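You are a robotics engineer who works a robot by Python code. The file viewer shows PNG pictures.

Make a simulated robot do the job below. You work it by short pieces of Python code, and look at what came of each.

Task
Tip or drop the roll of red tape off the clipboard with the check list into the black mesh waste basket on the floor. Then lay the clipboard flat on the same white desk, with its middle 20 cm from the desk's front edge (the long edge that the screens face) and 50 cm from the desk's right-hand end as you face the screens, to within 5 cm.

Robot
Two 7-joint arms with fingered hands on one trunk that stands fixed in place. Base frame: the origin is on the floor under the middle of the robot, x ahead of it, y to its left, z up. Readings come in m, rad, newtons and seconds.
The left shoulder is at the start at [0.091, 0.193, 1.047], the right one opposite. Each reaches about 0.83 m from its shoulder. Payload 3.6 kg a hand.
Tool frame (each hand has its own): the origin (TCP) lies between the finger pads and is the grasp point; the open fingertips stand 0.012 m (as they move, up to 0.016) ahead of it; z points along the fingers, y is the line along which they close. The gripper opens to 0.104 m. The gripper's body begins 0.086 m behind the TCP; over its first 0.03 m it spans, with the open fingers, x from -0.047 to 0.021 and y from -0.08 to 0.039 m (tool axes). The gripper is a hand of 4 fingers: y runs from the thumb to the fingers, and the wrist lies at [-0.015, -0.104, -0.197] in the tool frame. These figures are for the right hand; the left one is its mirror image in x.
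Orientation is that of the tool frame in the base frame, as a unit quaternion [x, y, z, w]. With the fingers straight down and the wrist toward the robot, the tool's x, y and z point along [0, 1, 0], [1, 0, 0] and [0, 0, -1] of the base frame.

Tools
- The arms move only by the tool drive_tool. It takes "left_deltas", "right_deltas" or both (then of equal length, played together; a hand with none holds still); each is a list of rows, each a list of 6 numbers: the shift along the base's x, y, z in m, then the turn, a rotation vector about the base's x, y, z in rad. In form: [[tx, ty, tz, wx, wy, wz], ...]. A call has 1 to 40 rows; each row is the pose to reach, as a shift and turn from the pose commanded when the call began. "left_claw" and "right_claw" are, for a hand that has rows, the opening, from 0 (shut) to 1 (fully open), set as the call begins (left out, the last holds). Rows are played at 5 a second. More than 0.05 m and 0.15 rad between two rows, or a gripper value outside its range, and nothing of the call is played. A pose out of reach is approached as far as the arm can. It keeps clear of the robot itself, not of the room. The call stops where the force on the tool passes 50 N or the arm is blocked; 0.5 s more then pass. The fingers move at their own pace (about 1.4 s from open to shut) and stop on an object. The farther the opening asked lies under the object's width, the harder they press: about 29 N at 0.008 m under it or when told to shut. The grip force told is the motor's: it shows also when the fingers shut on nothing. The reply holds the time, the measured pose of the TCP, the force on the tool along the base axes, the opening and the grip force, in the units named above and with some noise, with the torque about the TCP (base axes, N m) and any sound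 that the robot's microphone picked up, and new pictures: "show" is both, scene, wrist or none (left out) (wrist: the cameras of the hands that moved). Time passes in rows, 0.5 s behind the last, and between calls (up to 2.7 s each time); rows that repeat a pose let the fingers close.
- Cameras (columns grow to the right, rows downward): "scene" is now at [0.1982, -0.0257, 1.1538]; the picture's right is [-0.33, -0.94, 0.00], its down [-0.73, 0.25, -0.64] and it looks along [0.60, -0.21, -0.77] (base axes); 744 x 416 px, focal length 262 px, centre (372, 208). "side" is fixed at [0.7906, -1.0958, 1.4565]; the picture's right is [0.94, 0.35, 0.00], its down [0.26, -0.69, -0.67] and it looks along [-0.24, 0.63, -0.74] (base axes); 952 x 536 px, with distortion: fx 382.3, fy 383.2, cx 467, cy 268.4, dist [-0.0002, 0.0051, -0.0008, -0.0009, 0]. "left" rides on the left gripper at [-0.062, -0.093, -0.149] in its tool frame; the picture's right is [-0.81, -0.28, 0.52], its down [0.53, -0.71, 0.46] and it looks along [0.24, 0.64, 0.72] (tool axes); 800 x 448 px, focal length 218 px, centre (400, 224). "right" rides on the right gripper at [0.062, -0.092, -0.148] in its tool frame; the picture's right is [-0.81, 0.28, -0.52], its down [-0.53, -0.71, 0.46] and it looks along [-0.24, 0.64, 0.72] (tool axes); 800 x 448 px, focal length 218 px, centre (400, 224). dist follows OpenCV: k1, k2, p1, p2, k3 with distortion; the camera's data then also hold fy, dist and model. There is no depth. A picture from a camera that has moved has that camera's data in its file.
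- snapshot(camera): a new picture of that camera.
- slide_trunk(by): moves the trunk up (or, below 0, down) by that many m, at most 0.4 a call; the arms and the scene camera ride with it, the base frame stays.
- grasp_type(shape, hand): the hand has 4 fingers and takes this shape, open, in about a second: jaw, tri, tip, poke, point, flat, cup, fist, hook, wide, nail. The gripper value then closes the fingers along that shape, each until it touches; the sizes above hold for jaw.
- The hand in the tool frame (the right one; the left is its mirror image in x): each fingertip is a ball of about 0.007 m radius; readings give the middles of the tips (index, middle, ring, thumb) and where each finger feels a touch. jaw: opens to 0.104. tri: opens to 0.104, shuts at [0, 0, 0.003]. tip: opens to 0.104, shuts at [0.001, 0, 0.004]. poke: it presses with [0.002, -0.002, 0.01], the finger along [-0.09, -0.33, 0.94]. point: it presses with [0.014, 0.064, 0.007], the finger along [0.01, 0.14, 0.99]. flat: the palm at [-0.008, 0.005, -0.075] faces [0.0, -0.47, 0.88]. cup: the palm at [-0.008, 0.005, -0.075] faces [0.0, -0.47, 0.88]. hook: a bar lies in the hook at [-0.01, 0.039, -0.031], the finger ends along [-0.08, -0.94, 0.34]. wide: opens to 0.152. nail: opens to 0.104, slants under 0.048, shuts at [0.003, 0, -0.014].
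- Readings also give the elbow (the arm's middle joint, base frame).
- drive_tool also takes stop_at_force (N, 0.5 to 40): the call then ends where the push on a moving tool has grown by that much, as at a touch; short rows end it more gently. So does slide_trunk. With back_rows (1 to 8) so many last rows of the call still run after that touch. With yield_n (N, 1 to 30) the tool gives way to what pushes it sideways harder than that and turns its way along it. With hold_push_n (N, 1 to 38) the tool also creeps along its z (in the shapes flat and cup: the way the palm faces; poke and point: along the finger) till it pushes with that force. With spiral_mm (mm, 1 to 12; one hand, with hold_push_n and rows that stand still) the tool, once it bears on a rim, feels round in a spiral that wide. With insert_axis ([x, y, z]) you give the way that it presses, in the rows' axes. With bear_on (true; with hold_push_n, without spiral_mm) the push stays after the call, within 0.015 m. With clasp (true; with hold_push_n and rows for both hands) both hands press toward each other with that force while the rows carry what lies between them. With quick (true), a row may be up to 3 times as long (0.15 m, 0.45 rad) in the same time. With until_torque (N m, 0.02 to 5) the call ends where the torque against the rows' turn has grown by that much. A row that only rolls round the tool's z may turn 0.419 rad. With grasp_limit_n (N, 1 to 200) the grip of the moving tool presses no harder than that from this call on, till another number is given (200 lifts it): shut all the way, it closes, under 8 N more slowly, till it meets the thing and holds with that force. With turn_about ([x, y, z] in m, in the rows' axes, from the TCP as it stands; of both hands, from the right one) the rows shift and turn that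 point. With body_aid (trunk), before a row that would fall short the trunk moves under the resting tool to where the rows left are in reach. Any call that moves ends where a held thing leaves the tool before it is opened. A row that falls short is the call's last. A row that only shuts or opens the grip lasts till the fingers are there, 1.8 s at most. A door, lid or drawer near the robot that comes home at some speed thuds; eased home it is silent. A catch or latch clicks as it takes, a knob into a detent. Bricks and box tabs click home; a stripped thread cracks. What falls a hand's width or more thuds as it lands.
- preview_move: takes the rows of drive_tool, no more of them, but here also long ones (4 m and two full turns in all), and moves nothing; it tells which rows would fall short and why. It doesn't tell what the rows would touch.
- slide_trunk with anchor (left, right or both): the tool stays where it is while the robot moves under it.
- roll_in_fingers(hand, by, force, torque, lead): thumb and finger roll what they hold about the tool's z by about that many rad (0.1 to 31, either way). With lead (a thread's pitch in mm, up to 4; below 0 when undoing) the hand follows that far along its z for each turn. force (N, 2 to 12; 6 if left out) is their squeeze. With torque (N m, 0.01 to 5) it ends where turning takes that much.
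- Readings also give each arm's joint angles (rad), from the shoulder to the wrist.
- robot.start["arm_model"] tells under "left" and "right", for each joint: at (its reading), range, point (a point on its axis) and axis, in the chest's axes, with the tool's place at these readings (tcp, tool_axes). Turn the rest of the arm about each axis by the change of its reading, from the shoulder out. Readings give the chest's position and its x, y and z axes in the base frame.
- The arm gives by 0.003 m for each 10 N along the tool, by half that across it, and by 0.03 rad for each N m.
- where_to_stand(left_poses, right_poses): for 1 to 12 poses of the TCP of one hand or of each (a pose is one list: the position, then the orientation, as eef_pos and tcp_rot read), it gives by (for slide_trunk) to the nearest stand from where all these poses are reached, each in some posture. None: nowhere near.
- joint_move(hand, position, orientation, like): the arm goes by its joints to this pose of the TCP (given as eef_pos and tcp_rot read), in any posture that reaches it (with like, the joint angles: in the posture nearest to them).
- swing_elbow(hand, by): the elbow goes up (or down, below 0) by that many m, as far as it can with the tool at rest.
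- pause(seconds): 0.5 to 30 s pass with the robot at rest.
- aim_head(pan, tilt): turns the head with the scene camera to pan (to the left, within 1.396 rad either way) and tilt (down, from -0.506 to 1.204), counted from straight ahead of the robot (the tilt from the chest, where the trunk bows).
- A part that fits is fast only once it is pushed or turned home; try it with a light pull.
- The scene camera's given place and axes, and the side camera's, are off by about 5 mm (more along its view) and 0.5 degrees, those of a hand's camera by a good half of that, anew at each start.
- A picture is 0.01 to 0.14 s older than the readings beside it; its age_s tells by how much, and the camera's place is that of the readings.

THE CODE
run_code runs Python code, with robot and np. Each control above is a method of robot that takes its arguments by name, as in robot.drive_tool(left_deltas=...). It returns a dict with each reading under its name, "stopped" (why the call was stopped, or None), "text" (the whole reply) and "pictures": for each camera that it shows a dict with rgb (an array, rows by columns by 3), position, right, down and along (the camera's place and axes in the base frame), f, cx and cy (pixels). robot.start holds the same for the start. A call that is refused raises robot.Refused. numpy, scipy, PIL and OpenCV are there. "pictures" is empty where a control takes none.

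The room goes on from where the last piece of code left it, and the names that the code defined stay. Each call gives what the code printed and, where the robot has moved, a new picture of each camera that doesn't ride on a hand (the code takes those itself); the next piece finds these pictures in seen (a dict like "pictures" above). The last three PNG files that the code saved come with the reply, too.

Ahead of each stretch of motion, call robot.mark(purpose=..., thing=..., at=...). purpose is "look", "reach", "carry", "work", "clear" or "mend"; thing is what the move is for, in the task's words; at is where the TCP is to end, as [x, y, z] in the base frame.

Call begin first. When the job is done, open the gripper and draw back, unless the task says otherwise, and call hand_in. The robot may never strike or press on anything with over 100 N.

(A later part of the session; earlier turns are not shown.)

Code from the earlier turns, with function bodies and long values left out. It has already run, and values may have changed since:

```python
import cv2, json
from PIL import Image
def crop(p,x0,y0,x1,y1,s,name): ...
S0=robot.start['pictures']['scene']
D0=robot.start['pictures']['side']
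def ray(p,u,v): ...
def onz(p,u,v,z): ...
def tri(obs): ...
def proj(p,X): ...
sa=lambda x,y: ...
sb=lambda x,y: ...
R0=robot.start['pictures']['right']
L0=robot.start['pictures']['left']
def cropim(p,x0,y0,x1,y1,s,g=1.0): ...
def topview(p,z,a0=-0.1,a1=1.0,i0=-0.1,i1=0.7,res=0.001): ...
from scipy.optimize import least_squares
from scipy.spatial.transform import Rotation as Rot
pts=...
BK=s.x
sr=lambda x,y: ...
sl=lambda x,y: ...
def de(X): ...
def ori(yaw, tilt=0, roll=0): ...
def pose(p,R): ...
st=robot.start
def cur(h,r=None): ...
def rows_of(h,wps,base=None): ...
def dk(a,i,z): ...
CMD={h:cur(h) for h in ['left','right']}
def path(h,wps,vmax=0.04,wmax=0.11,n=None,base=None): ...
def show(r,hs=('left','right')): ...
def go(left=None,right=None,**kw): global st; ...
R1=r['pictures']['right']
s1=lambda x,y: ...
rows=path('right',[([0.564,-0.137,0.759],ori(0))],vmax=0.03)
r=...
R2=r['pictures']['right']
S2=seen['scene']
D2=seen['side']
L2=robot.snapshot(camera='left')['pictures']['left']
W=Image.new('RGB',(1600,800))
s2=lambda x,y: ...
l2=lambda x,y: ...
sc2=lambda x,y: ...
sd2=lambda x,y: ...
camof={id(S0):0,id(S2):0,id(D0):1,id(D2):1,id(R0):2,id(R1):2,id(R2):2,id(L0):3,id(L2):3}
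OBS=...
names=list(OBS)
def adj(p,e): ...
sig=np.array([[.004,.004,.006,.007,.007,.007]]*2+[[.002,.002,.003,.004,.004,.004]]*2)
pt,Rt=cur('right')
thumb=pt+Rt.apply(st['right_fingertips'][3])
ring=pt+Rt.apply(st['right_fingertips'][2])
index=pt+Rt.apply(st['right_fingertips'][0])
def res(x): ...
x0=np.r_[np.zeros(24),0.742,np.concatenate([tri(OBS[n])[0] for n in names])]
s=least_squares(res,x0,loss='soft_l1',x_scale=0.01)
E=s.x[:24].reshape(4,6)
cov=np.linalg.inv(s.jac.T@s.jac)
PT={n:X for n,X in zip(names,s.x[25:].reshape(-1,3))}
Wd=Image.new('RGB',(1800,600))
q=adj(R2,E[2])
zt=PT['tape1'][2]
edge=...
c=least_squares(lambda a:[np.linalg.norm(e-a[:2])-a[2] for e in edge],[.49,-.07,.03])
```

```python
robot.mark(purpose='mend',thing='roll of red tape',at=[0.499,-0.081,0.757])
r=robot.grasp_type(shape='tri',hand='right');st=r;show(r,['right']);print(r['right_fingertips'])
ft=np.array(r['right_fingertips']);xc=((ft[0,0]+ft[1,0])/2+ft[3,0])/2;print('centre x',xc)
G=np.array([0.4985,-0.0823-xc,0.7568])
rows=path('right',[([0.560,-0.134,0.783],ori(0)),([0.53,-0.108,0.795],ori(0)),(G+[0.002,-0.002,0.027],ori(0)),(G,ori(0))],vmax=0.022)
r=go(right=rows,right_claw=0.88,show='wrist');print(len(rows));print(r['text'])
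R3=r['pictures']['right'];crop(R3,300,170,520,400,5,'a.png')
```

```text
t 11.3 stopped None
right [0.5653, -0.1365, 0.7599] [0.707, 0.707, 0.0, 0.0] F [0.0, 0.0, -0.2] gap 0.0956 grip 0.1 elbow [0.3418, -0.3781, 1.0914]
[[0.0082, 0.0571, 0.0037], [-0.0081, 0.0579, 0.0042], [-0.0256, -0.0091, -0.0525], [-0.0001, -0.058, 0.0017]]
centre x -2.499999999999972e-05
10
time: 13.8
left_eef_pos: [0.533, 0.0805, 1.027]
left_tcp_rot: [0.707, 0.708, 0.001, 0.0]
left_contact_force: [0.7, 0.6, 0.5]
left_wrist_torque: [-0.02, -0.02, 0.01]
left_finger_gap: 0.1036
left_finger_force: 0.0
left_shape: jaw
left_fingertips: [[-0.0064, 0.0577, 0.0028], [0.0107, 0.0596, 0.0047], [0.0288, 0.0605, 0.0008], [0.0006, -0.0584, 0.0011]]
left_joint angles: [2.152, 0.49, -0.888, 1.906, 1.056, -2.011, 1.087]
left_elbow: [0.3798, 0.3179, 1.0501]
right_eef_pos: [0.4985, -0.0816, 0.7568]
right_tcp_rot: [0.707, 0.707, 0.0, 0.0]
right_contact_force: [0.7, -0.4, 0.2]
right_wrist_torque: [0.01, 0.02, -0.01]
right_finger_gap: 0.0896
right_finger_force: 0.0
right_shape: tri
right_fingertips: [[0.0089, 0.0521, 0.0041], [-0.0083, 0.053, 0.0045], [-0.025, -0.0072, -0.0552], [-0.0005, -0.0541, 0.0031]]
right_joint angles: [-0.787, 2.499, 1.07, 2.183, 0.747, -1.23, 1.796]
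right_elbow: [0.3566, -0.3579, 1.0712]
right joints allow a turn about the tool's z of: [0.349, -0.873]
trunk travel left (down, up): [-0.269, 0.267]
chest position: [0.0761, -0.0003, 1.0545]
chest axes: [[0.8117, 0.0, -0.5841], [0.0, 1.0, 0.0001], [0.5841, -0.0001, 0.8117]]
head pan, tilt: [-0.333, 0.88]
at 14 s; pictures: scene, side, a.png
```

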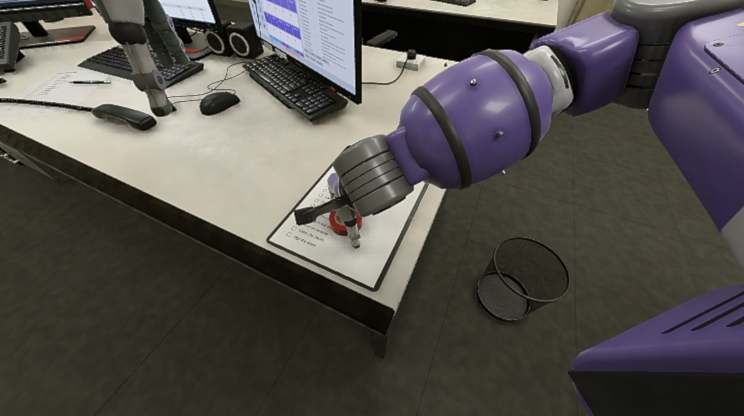

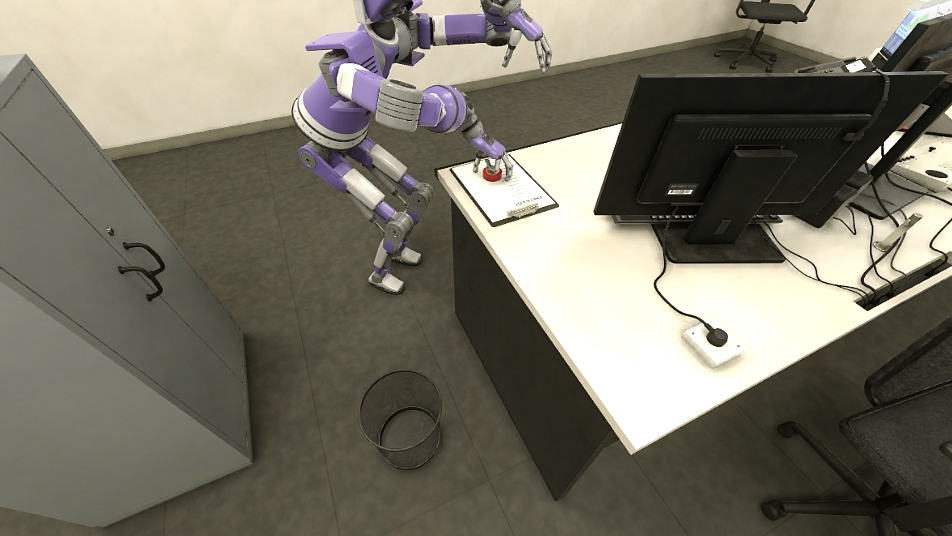

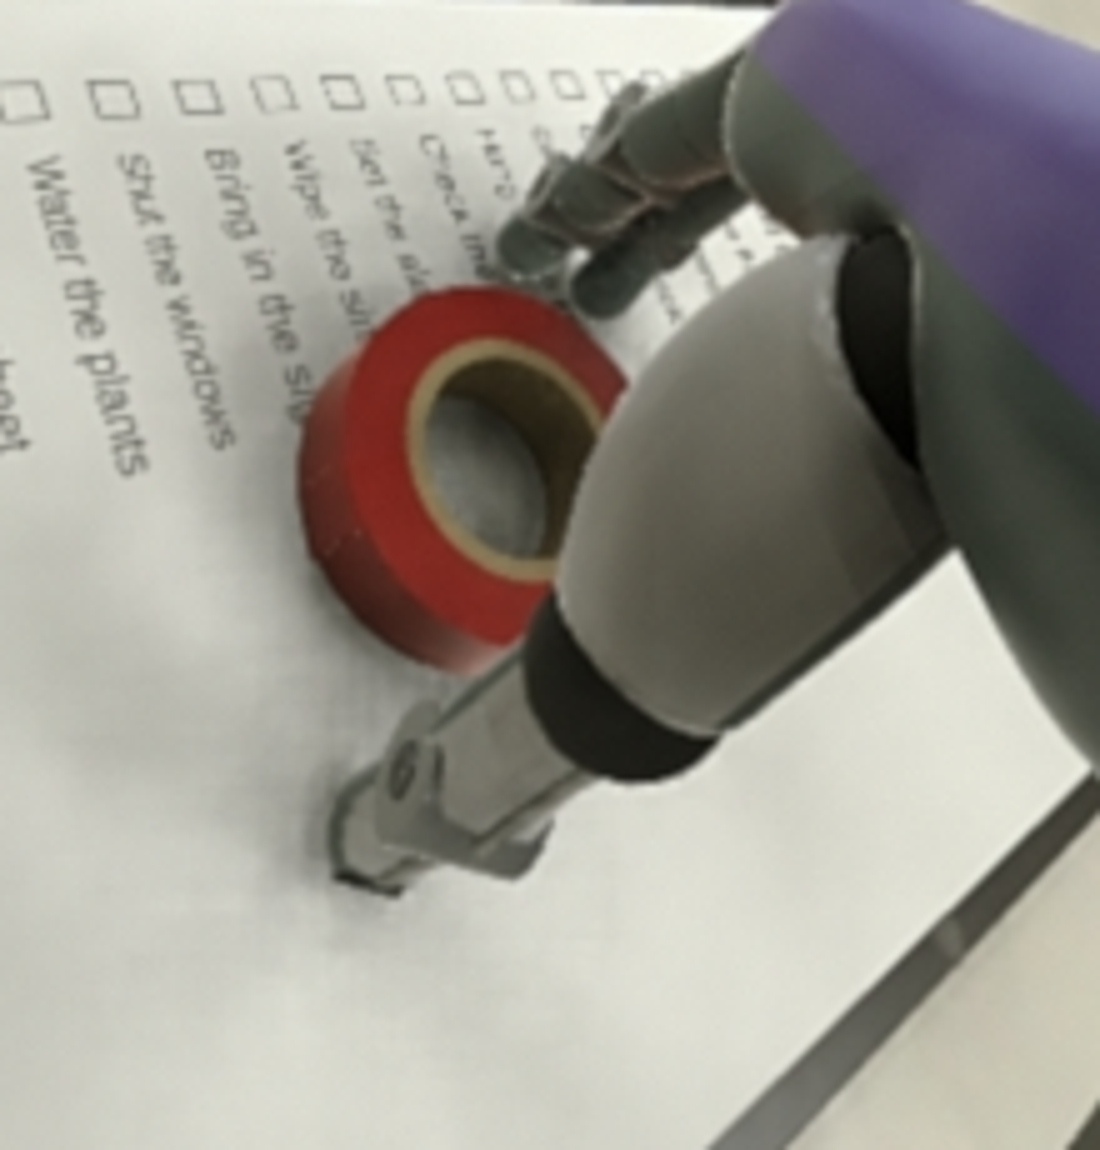

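```python
q=adj(R3,E[2]);f3=lambda x,y:(300+x/5-.5,170+y/5-.5)
edge=[onz(q,*f3(x,y),0.764)[:2] for x,y in [(341,430),(365,345),(420,298),(490,286),(560,310),(626,380),(370,535),(430,605),(500,645)]]
c=least_squares(lambda a:[np.linalg.norm(e-a[:2])-a[2] for e in edge],[.49,-.07,.03]);print('tape circle',c.x,c.fun)
pt,Rt=cur('right')
for n,i,(x,y) in [('index',0,(528,248)),('middle',1,(603,285)),('thumb',3,(378,838))]:
    X=pt+Rt.apply(st['right_fingertips'][i]);print(n,X,onz(q,*f3(x,y),X[2]))
im=np.array(cropim(R3,300,170,520,400,5,0.7))
for i in (0,1,3):
    X=pt+Rt.apply(st['right_fingertips'][i]);uv=(proj(q,X)-[300,170]+.5)*5
    cv2.circle(im,tuple(int(a) for a in uv),int(5*0.007*q['f']/((X-q['position'])@q['along'])),(0,255,0),1)
Image.fromarray(im).save('a.png')
W=Image.new('RGB',(1600,800));W.paste(cropim(seen['scene'],310,180,390,260,10),(0,0));W.paste(cropim(seen['side'],455,125,535,205,10),(800,0));W.save('c.png')
L3=robot.snapshot(camera='left')['pictures']['left'];crop(L3,500,200,700,380,6,'b.png')
```

```text
tape circle [ 0.4995 -0.083   0.0307] [ 0.0003 -0.0001 -0.0004 -0.      0.0005 -0.0003  0.0001 -0.0003  0.0001]
index [ 0.5506 -0.0727  0.7527] [ 0.5497 -0.0768  0.7527]
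middle [ 0.5515 -0.0899  0.7523] [ 0.5531 -0.0951  0.7523]
thumb [ 0.4444 -0.0821  0.7537] [ 0.4414 -0.0853  0.7537]
at 14 s; pictures: a.png, c.png, b.png
```

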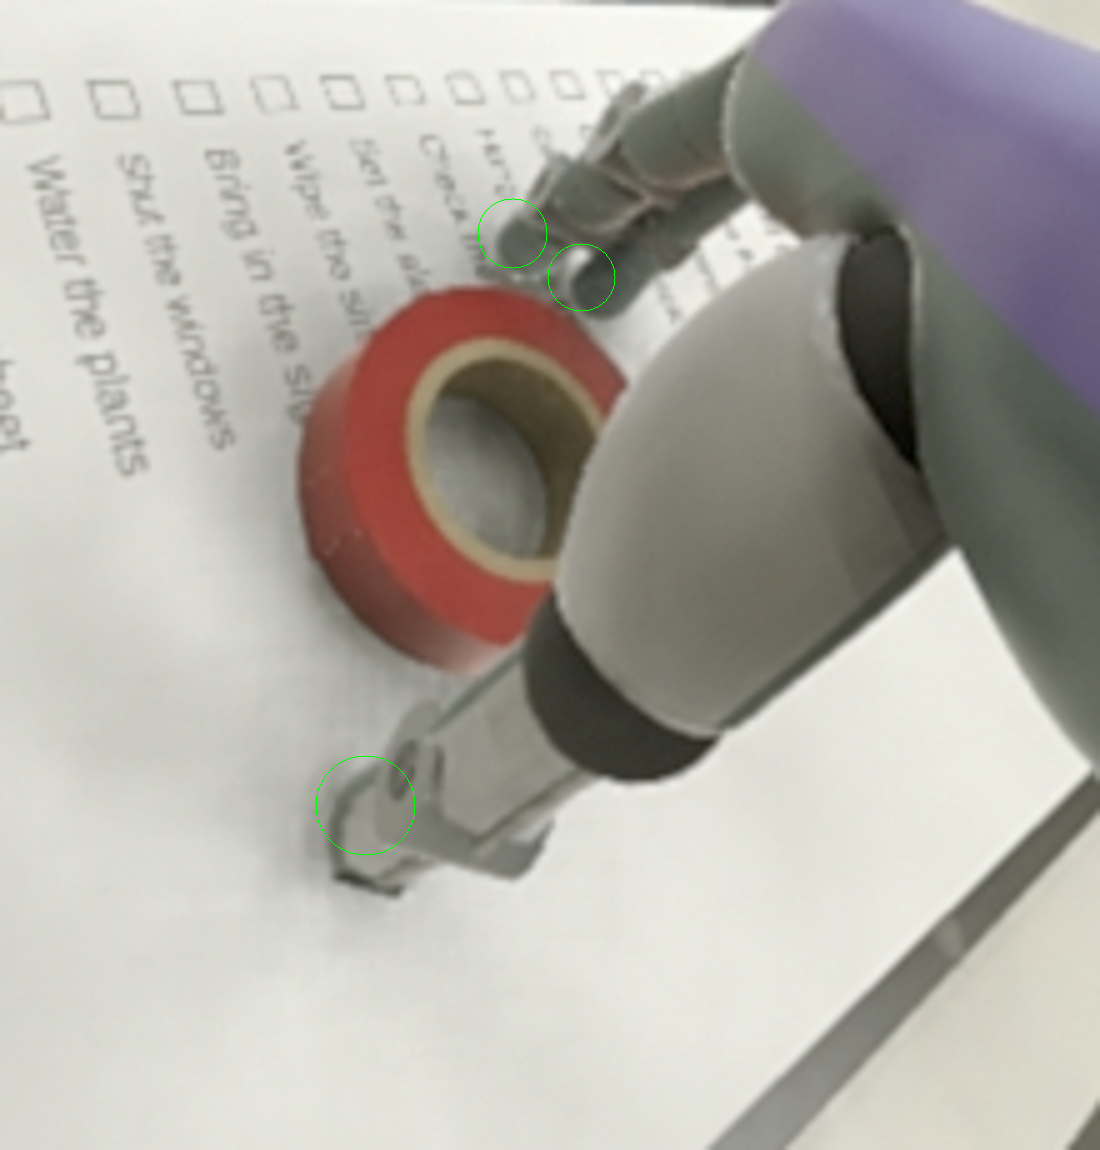

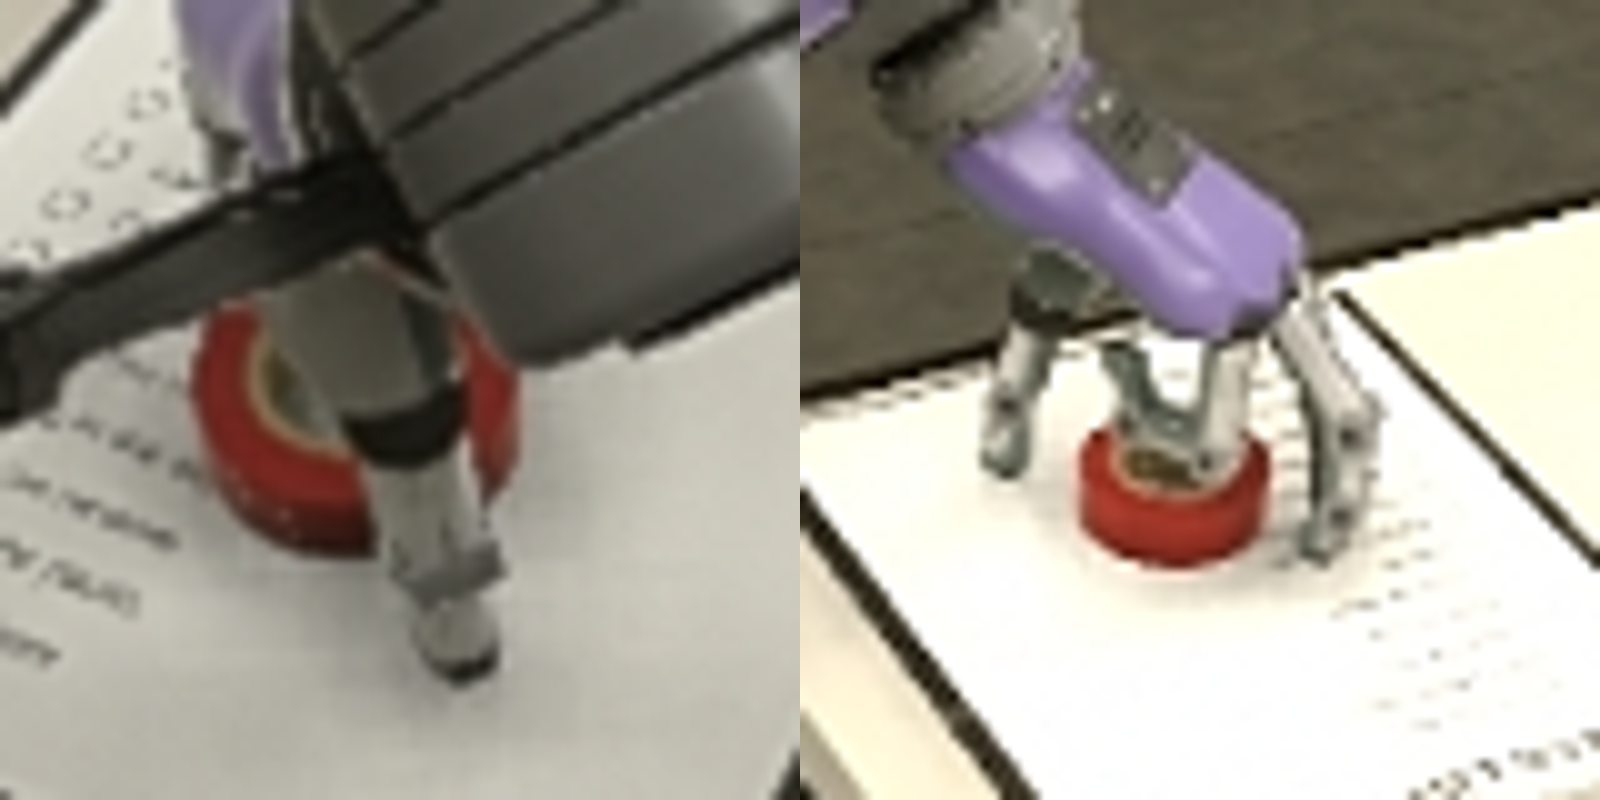

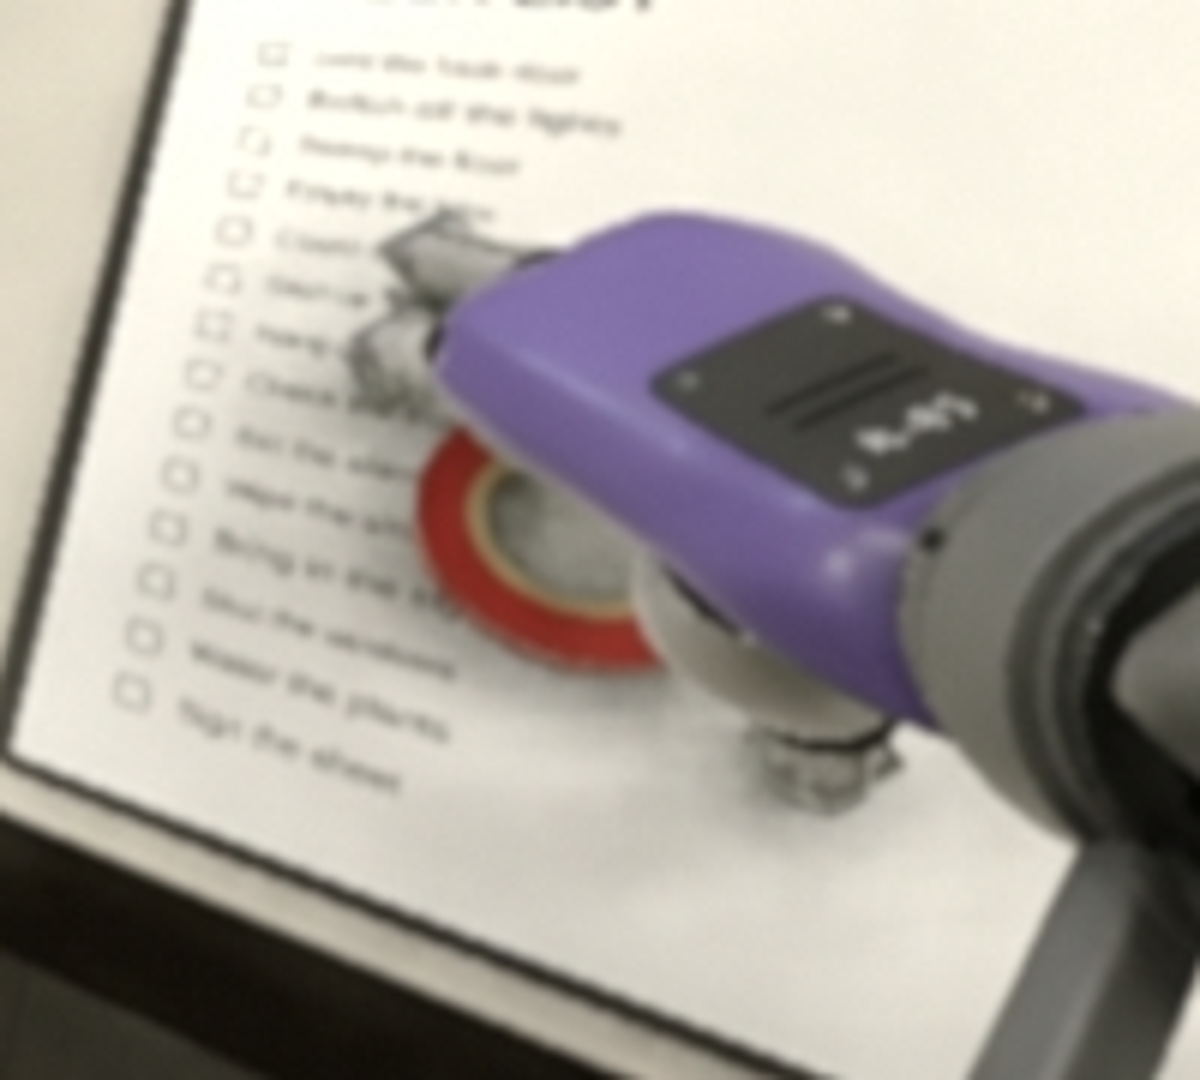

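```python
r=go(right=[[0.001,0.0024,-0.001,0,0,0]]*7,right_claw=0.5,grasp_limit_n=7,show='wrist');print(r['text'])
R4=r['pictures']['right'];crop(R4,300,170,520,400,4,'a.png')
W=Image.new('RGB',(1600,800));W.paste(cropim(robot.snapshot(camera='scene')['pictures']['scene'],310,180,390,260,10),(0,0));W.paste(cropim(robot.snapshot(camera='side')['pictures']['side'],455,125,535,205,10),(800,0));W.save('c.png')
```

```text
time: 15.6
left_eef_pos: [0.533, 0.0805, 1.0271]
left_tcp_rot: [0.707, 0.708, 0.001, 0.0]
left_contact_force: [-1.6, -0.4, 0.7]
left_mean force: [0.01, -0.21, -0.19]
left_wrist_torque: [0.04, 0.02, 0.01]
left_finger_gap: 0.1036
left_finger_force: 0.0
left_shape: jaw
left_fingertips: [[-0.0064, 0.0577, 0.0028], [0.0107, 0.0596, 0.0047], [0.0288, 0.0605, 0.0008], [0.0006, -0.0584, 0.0011]]
left_joint angles: [2.152, 0.489, -0.888, 1.904, 1.056, -2.011, 1.087]
left_elbow: [0.3798, 0.3179, 1.0501]
right_eef_pos: [0.4996, -0.079, 0.7561]
right_tcp_rot: [0.707, 0.707, 0.0, 0.0]
right_contact_force: [0.1, -0.2, 0.5]
right_mean force: [0.18, -0.07, 0.34]
right_wrist_torque: [0.01, -0.02, -0.04]
right_finger_gap: 0.0548
right_finger_force: 6.6
right_shape: tri
right_fingertips: [[0.0087, 0.0349, 0.0044], [-0.0086, 0.0345, 0.0034], [-0.0255, -0.0065, -0.0626], [0.0002, -0.0357, 0.0027]]
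right_touch: [[0.0093, 0.0301, 0.0051], [-0.0071, 0.0295, 0.004], -, [-0.0003, -0.0304, 0.0033]]
right_joint angles: [-0.789, 2.508, 1.072, 2.175, 0.749, -1.229, 1.798]
right_elbow: [0.3574, -0.3578, 1.0698]
right joints allow a turn about the tool's z of: [0.349, -0.873]
trunk travel left (down, up): [-0.269, 0.267]
chest position: [0.0761, -0.0002, 1.0545]
chest axes: [[0.8117, 0.0, -0.5841], [0.0, 1.0, 0.0], [0.5841, 0.0, 0.8117]]
head pan, tilt: [-0.333, 0.88]
at 16 s; pictures: scene, side, a.png, c.png
```

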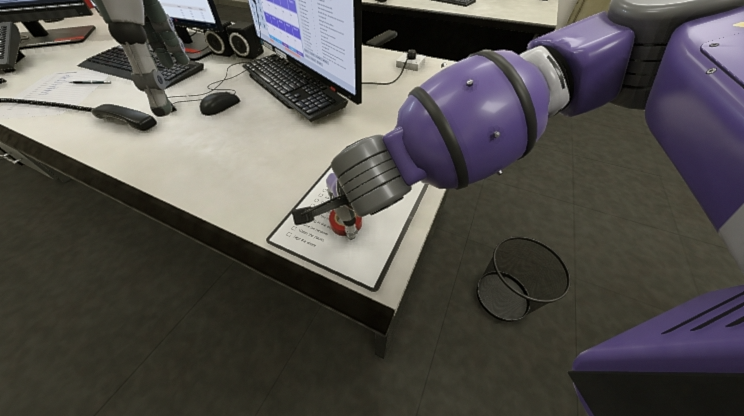

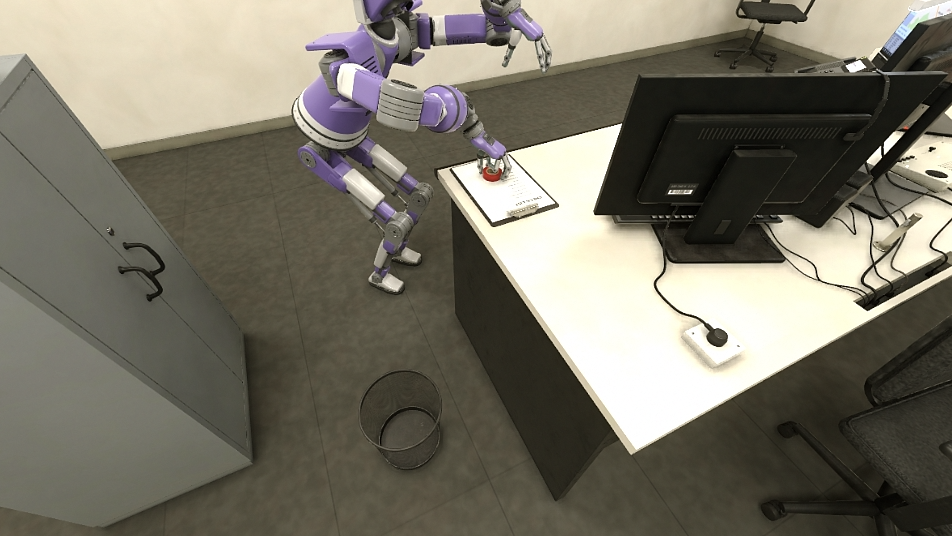

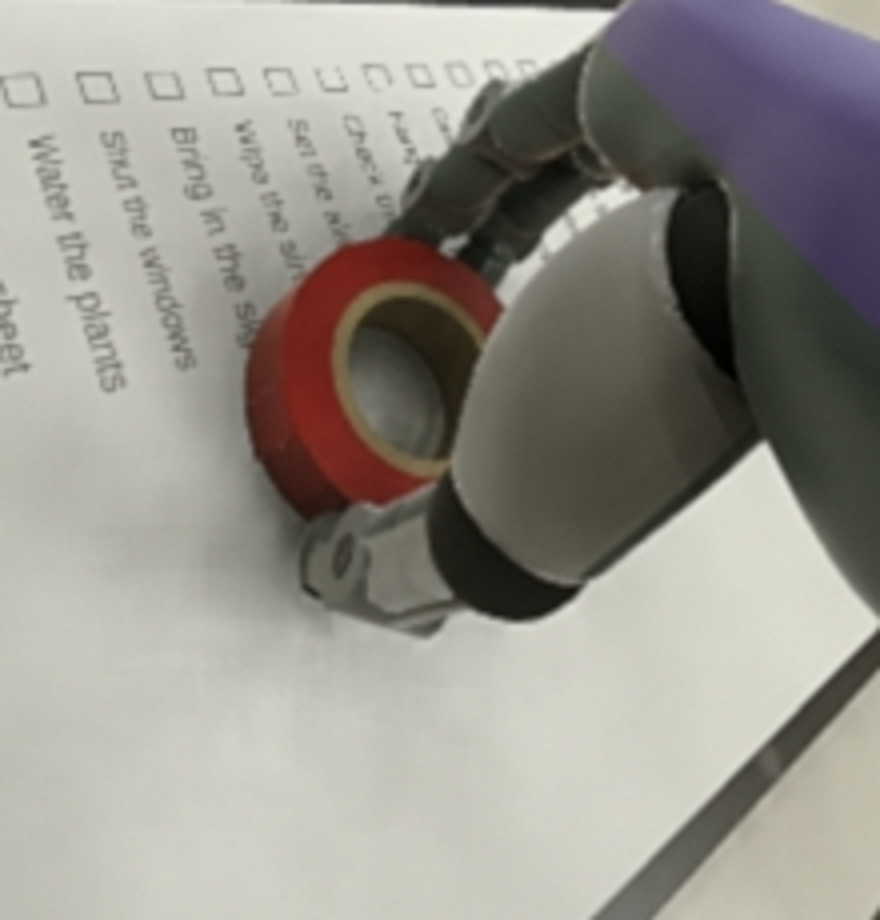

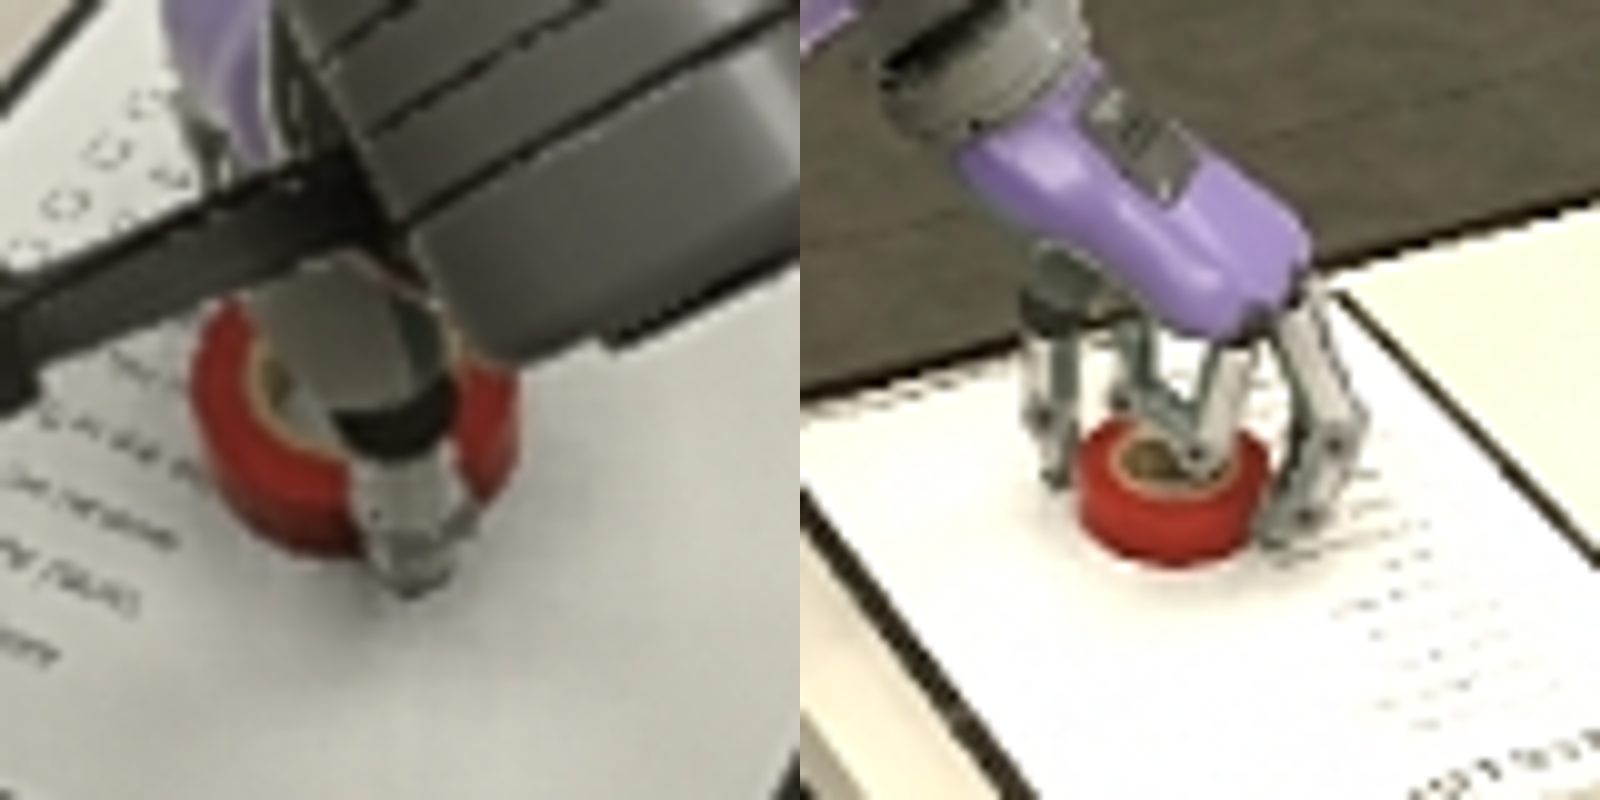

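```python
def resb(q): return [np.linalg.norm(onz(adj(p,E[camof[id(p)]]),u,v,q[2])[:2]-q[:2])-q[3] for p,u,v in pts]
s=least_squares(resb,BK);print(s.x,np.abs(s.fun).max());BK=s.x
for z,tilt in [(0.5,15),(0.48,15),(0.46,15),(0.46,22),(0.44,20)]:
    wps=[([0.499,-0.082,0.79],ori(0)),([0.475,-0.23,0.835],ori(-14,2)),([0.44,-0.48,0.78],ori(-38,8)),([0.422,-0.665,0.62],ori(-53,tilt-2)),([0.417,-0.705,z],ori(-55,tilt))]
    rows=path('right',wps,vmax=0.04)
    print(z,tilt,len(rows),robot.preview_move(right_deltas=rows)['text'][:300])
```

```text
[ 0.4264 -0.7159  0.2809  0.1256] 0.004359169383610473
0.5 15 24 right hand would fall short: row 22, 23, 24 (row 22: joint 1, 7 at its end (1 is at the shoulder); short by 0.034 m and 0.017 rad; another posture of the arm reaches the last pose; with body_aid the robot looks for a place from which the rows are in reach)
right fingertips at the last pose, as now b
0.48 15 25 right hand would fall short: row 22, 23, 24, 25 (row 22: joint 1, 7 at its end (1 is at the shoulder); short by 0.019 m and 0.0 rad; the last pose is in reach with the trunk moved by -0.1 m; with body_aid the robot looks for a place from which the rows are in reach)
right fingertips at the last pose
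0.46 15 25 right hand would fall short: row 22, 23, 24, 25 (row 22: joint 1, 7 at its end (1 is at the shoulder); short by 0.036 m and 0.017 rad; the last pose is in reach with the trunk moved by -0.1 m; with body_aid the robot looks for a place from which the rows are in reach)
right fingertips at the last po
0.46 22 25 right hand would fall short: row 24, 25 (row 24: the arm is stretched; short by 0.019 m and 0.0 rad; the last pose is in reach with the trunk moved by -0.1 m; with body_aid the robot looks for a place from which the rows are in reach)
right fingertips at the last pose, as now bent (base frame): [[0.
0.44 20 25 right hand would fall short: row 23, 24, 25 (row 23: the arm is stretched; short by 0.011 m and 0.0 rad; the last pose is in reach with the trunk moved by -0.1 m; with body_aid the robot looks for a place from which the rows are in reach)
right fingertips at the last pose, as now bent (base frame):
at 16 s; pictures: scene, side
```

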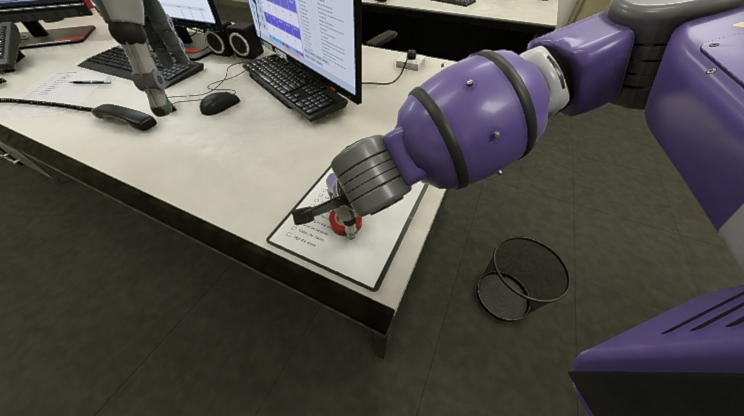

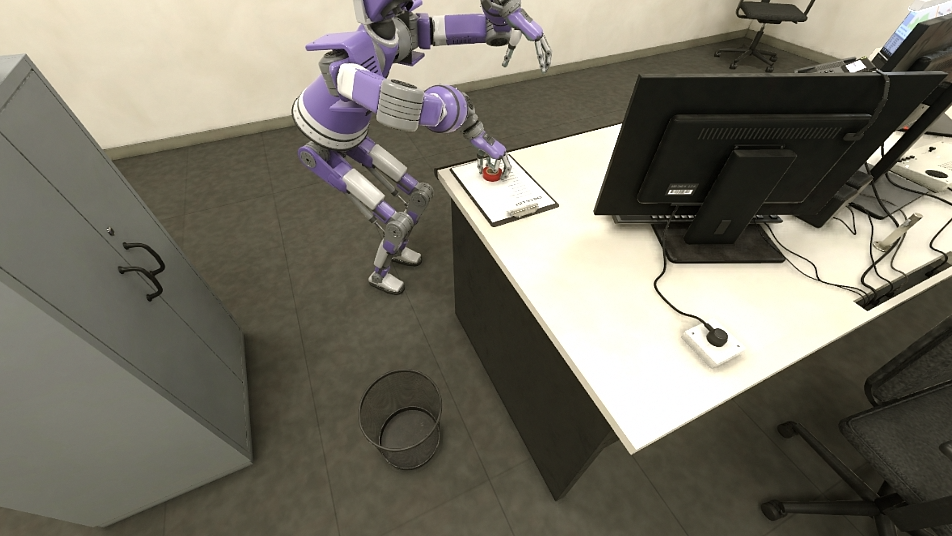

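```python
def carry(z,yaw,tilt,roll=0):
    wps=[([0.499,-0.082,0.79],ori(0)),([0.475,-0.23,0.835],ori(yaw*.25,tilt*.15,roll*.15)),([0.44,-0.48,0.78],ori(yaw*.65,tilt*.55,roll*.55)),([0.423,-0.665,z+0.13],ori(yaw*.95,tilt*.92,roll*.92)),([0.418,-0.705,z],ori(yaw,tilt,roll))]
    return path('right',wps,vmax=0.04)
for z in [0.52,0.49]:
  for yaw,tilt,roll in [(-55,22,0),(-55,28,0),(-40,22,0),(-40,22,-8),(-25,18,-12),(-70,22,0)]:
    rows=carry(z,yaw,tilt,roll)
    print(z,yaw,tilt,roll,len(rows),robot.preview_move(right_deltas=rows)['text'].split('\n')[0][:170])
```

```text
0.52 -55 22 0 24 every row is in reach
0.52 -55 28 0 24 every row is in reach
0.52 -40 22 0 24 every row is in reach
0.52 -40 22 -8 24 every row is in reach
0.52 -25 18 -12 24 every row is in reach
0.52 -70 22 0 24 right hand would fall short: row 22, 23, 24 (row 22: joint 1, 7 at its end (1 is at the shoulder); short by 0.015 m and 0.0 rad; another posture of the arm reaches the la
0.49 -55 22 0 24 every row is in reach
0.49 -55 28 0 24 every row is in reach
0.49 -40 22 0 24 right hand would fall short: row 24 (row 24: the arm is stretched; short by 0.01 m and 0.0 rad; the last pose is in reach with the trunk moved by -0.1 m; with body_aid th
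0.49 -40 22 -8 24 every row is in reach
0.49 -25 18 -12 24 right hand would fall short: row 24 (row 24: the arm is stretched; short by 0.009 m and 0.0 rad; the last pose is in reach with the trunk moved by -0.1 m; with body_aid t
0.49 -70 22 0 24 right hand would fall short: row 21, 22, 23, 24 (row 21: joint 1, 7 at its end (1 is at the shoulder); short by 0.006 m and 0.0 rad; another posture of the arm reaches th
at 16 s; pictures: scene, side
```

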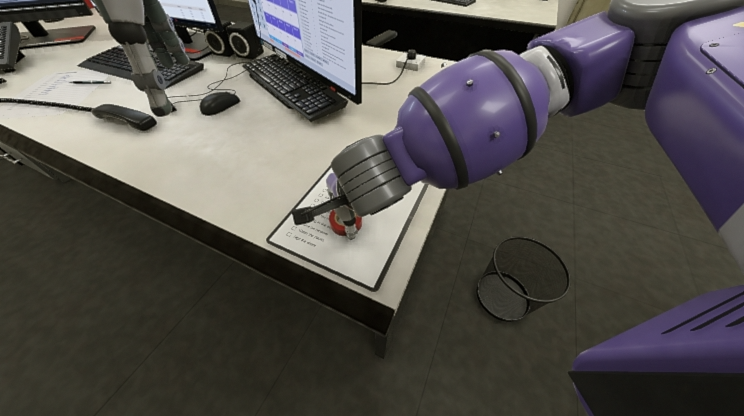

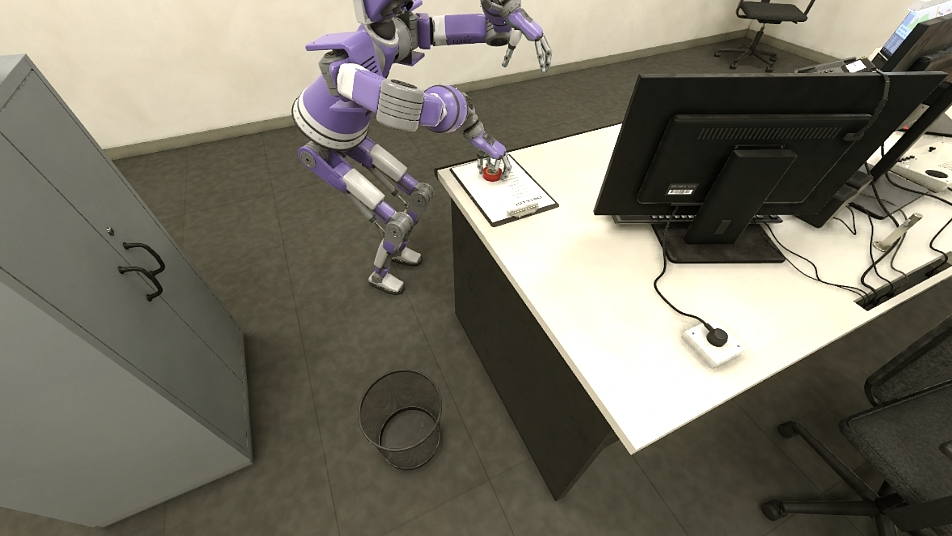

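```python
z,yaw,tilt,roll=0.50,-45,22,-5
robot.mark(purpose='carry',thing='roll of red tape',at=[0.418,-0.705,z])
r=go(right=[[0,0,0.008,0,0,0],[0,-0.001,0.024,0,0,0],[-0.001,-0.004,0.04,0,0,0]]);show(r,['right']);print(r.get('right_touch'),r['right_fingertips'])
if not r['stopped'] and r['right_finger_force']>5 and r['right_finger_gap']>0.053:
    wps=[([0.475,-0.23,0.835],ori(yaw*.25,tilt*.15,roll*.15)),([0.44,-0.48,0.78],ori(yaw*.65,tilt*.55,roll*.55)),([0.423,-0.665,z+0.13],ori(yaw*.95,tilt*.92,roll*.92)),([0.418,-0.705,z],ori(yaw,tilt,roll))]
    rows=path('right',wps,vmax=0.04)
    pv=robot.preview_move(right_deltas=rows)['text'];print(pv)
    if pv.startswith('every'):
        r=go(right=rows,show='wrist');print(r['text']);R5=r['pictures']['right'];crop(R5,0,0,800,448,2,'a.png')
```

```text
t 16.7 stopped None
right [0.4987, -0.084, 0.7963] [0.707, 0.707, 0.001, 0.001] F [-0.7, -0.3, -1.3] gap 0.0549 grip 7.1 elbow [0.3471, -0.3661, 1.0914]
[[0.008, 0.03, 0.0037], [-0.0069, 0.0317, 0.004], None, [0.0001, -0.0307, 0.0027]] [[0.0087, 0.0349, 0.0044], [-0.0086, 0.0345, 0.0034], [-0.0252, -0.0037, -0.0656], [0.0002, -0.0357, 0.0027]]
every row is in reach
right fingertips at the last pose, as now bent (base frame): [[0.448, -0.723, 0.508], [0.435, -0.736, 0.51], [0.383, -0.699, 0.561], [0.396, -0.683, 0.484]]
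time: 22.0
left_eef_pos: [0.533, 0.0804, 1.0269]
left_tcp_rot: [0.707, 0.708, 0.001, 0.0]
left_contact_force: [0.5, 0.1, 0.9]
left_wrist_torque: [0.02, 0.0, 0.02]
left_finger_gap: 0.1036
left_finger_force: 0.0
left_shape: jaw
left_fingertips: [[-0.0064, 0.0577, 0.0028], [0.0107, 0.0596, 0.0047], [0.0288, 0.0605, 0.0008], [0.0006, -0.0584, 0.0011]]
left_joint angles: [2.154, 0.489, -0.888, 1.904, 1.056, -2.012, 1.087]
left_elbow: [0.3797, 0.3187, 1.0501]
right_eef_pos: [0.4188, -0.7049, 0.4987]
right_tcp_rot: [0.908, 0.37, 0.036, 0.191]
right_contact_force: [-1.0, 0.4, -0.1]
right_wrist_torque: [-0.01, 0.0, 0.02]
right_finger_gap: 0.0543
right_finger_force: 7.0
right_shape: tri
right_fingertips: [[0.0087, 0.0336, 0.0043], [-0.0086, 0.0345, 0.0034], [-0.0252, -0.0037, -0.0656], [0.0002, -0.0357, 0.0027]]
right_touch: [[0.0084, 0.0307, 0.0034], [-0.0079, 0.0316, 0.0043], -, [0.0001, -0.0287, 0.0027]]
right_joint angles: [0.761, 0.719, 0.108, 0.538, -1.162, -0.056, 1.951]
right_elbow: [0.151, -0.3985, 0.8136]
right joints allow a turn about the tool's z of: [0.873, 0.0]
trunk travel left (down, up): [-0.269, 0.267]
chest position: [0.076, -0.0002, 1.0525]
chest axes: [[0.8112, 0.0001, -0.5847], [-0.0001, 1.0, 0.0001], [0.5847, -0.0001, 0.8112]]
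head pan, tilt: [-0.333, 0.88]
at 22 s; pictures: scene, side, a.png
```

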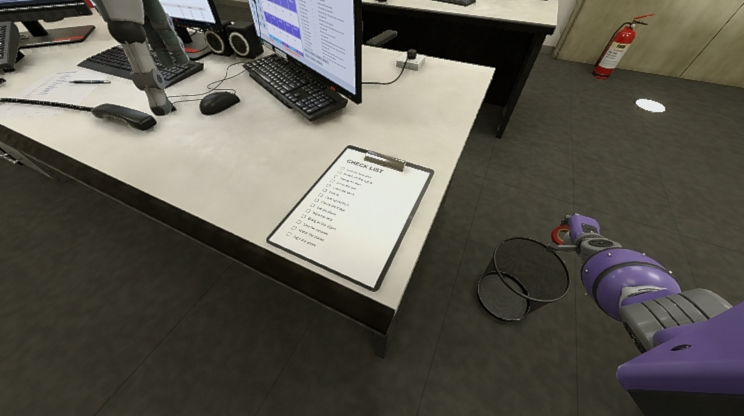

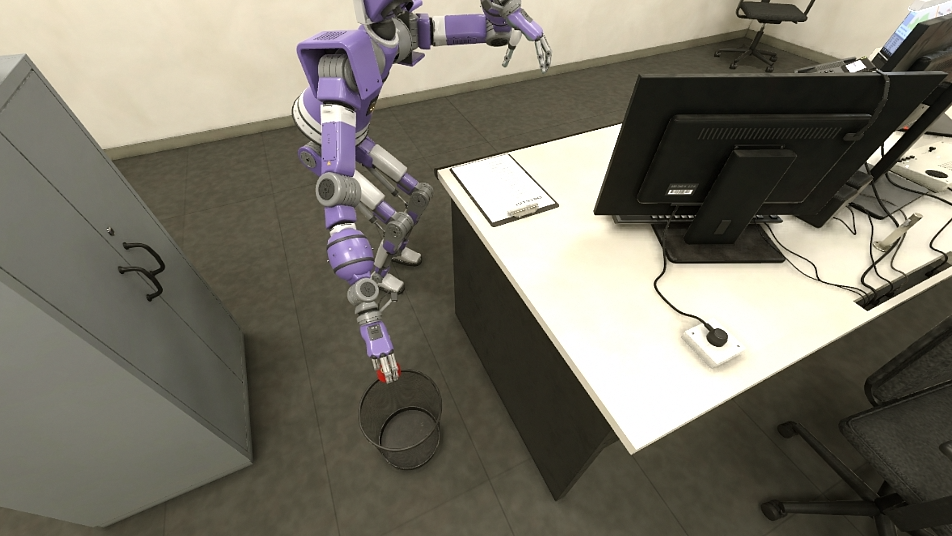

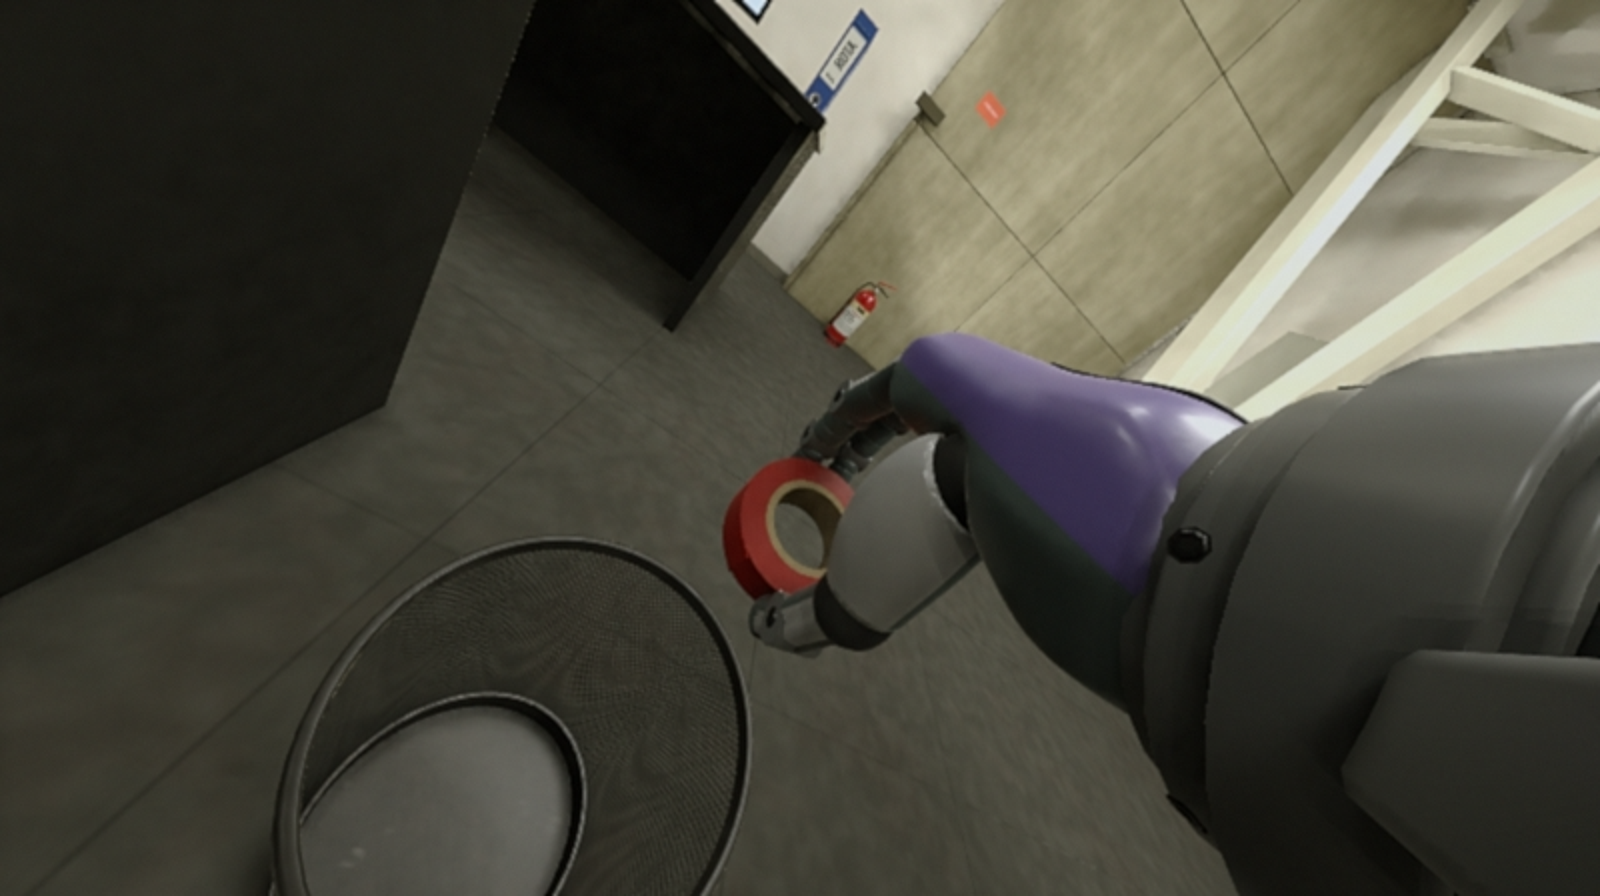

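```python
q=adj(R5,E[2])
edge=[onz(q,x/2-.5,y/2-.5,BK[2])[:2] for x,y in [(288,830),(320,705),(410,595),(555,543),(660,570),(730,660),(745,760),(715,875)]]
c=least_squares(lambda a:[np.linalg.norm(e-a[:2])-a[2] for e in edge],[.42,-.7,.12]);print('rim',c.x,np.abs(c.fun).max())
off=np.linalg.norm(c.x[:2]-cur('right')[0][:2]);print('off',off)
if off<0.03:
    robot.mark(purpose='clear',thing='roll of red tape',at=list(map(float,CMD['right'][0])))
    r=go(right=[[0]*6]*3,right_claw=1.0,show='wrist');print(r['text']);R6=r['pictures']['right'];crop(R6,0,0,800,448,2,'a.png')
```

```text
rim [ 0.4253 -0.7167  0.1272] 0.001360406513689849
off 0.013485897928256248
time: 24.4
left_eef_pos: [0.533, 0.0805, 1.0271]
left_tcp_rot: [0.707, 0.708, 0.001, 0.0]
left_contact_force: [-0.5, 0.4, 0.1]
left_mean force: [0.05, -0.11, 0.0]
left_wrist_torque: [-0.02, 0.02, 0.0]
left_finger_gap: 0.1036
left_finger_force: 0.2
left_shape: jaw
left_fingertips: [[-0.0064, 0.0577, 0.0028], [0.0107, 0.0596, 0.0047], [0.0288, 0.0605, 0.0008], [0.0006, -0.0584, 0.0011]]
left_joint angles: [2.154, 0.489, -0.887, 1.904, 1.058, -2.012, 1.087]
left_elbow: [0.3797, 0.3187, 1.0501]
right_eef_pos: [0.4186, -0.7053, 0.499]
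right_tcp_rot: [0.909, 0.368, 0.034, 0.192]
right_contact_force: [0.0, -0.7, -0.2]
right_mean force: [0.12, -0.24, -0.17]
right_wrist_torque: [0.01, -0.01, 0.01]
right_finger_gap: 0.1027
right_finger_force: 0.1
right_shape: tri
right_fingertips: [[0.009, 0.0543, 0.0042], [-0.009, 0.0589, 0.0035], [-0.0246, -0.0063, -0.0563], [-0.0002, -0.0598, 0.0019]]
right_joint angles: [0.759, 0.721, 0.106, 0.539, -1.159, -0.058, 1.95]
right_elbow: [0.151, -0.4028, 0.8143]
right joints allow a turn about the tool's z of: [0.873, 0.0]
trunk travel left (down, up): [-0.269, 0.267]
chest position: [0.076, -0.0001, 1.0525]
chest axes: [[0.8112, 0.0, -0.5848], [0.0, 1.0, 0.0], [0.5848, 0.0, 0.8112]]
head pan, tilt: [-0.333, 0.88]
heard: thud
at 24 s; pictures: scene, side, a.png
```

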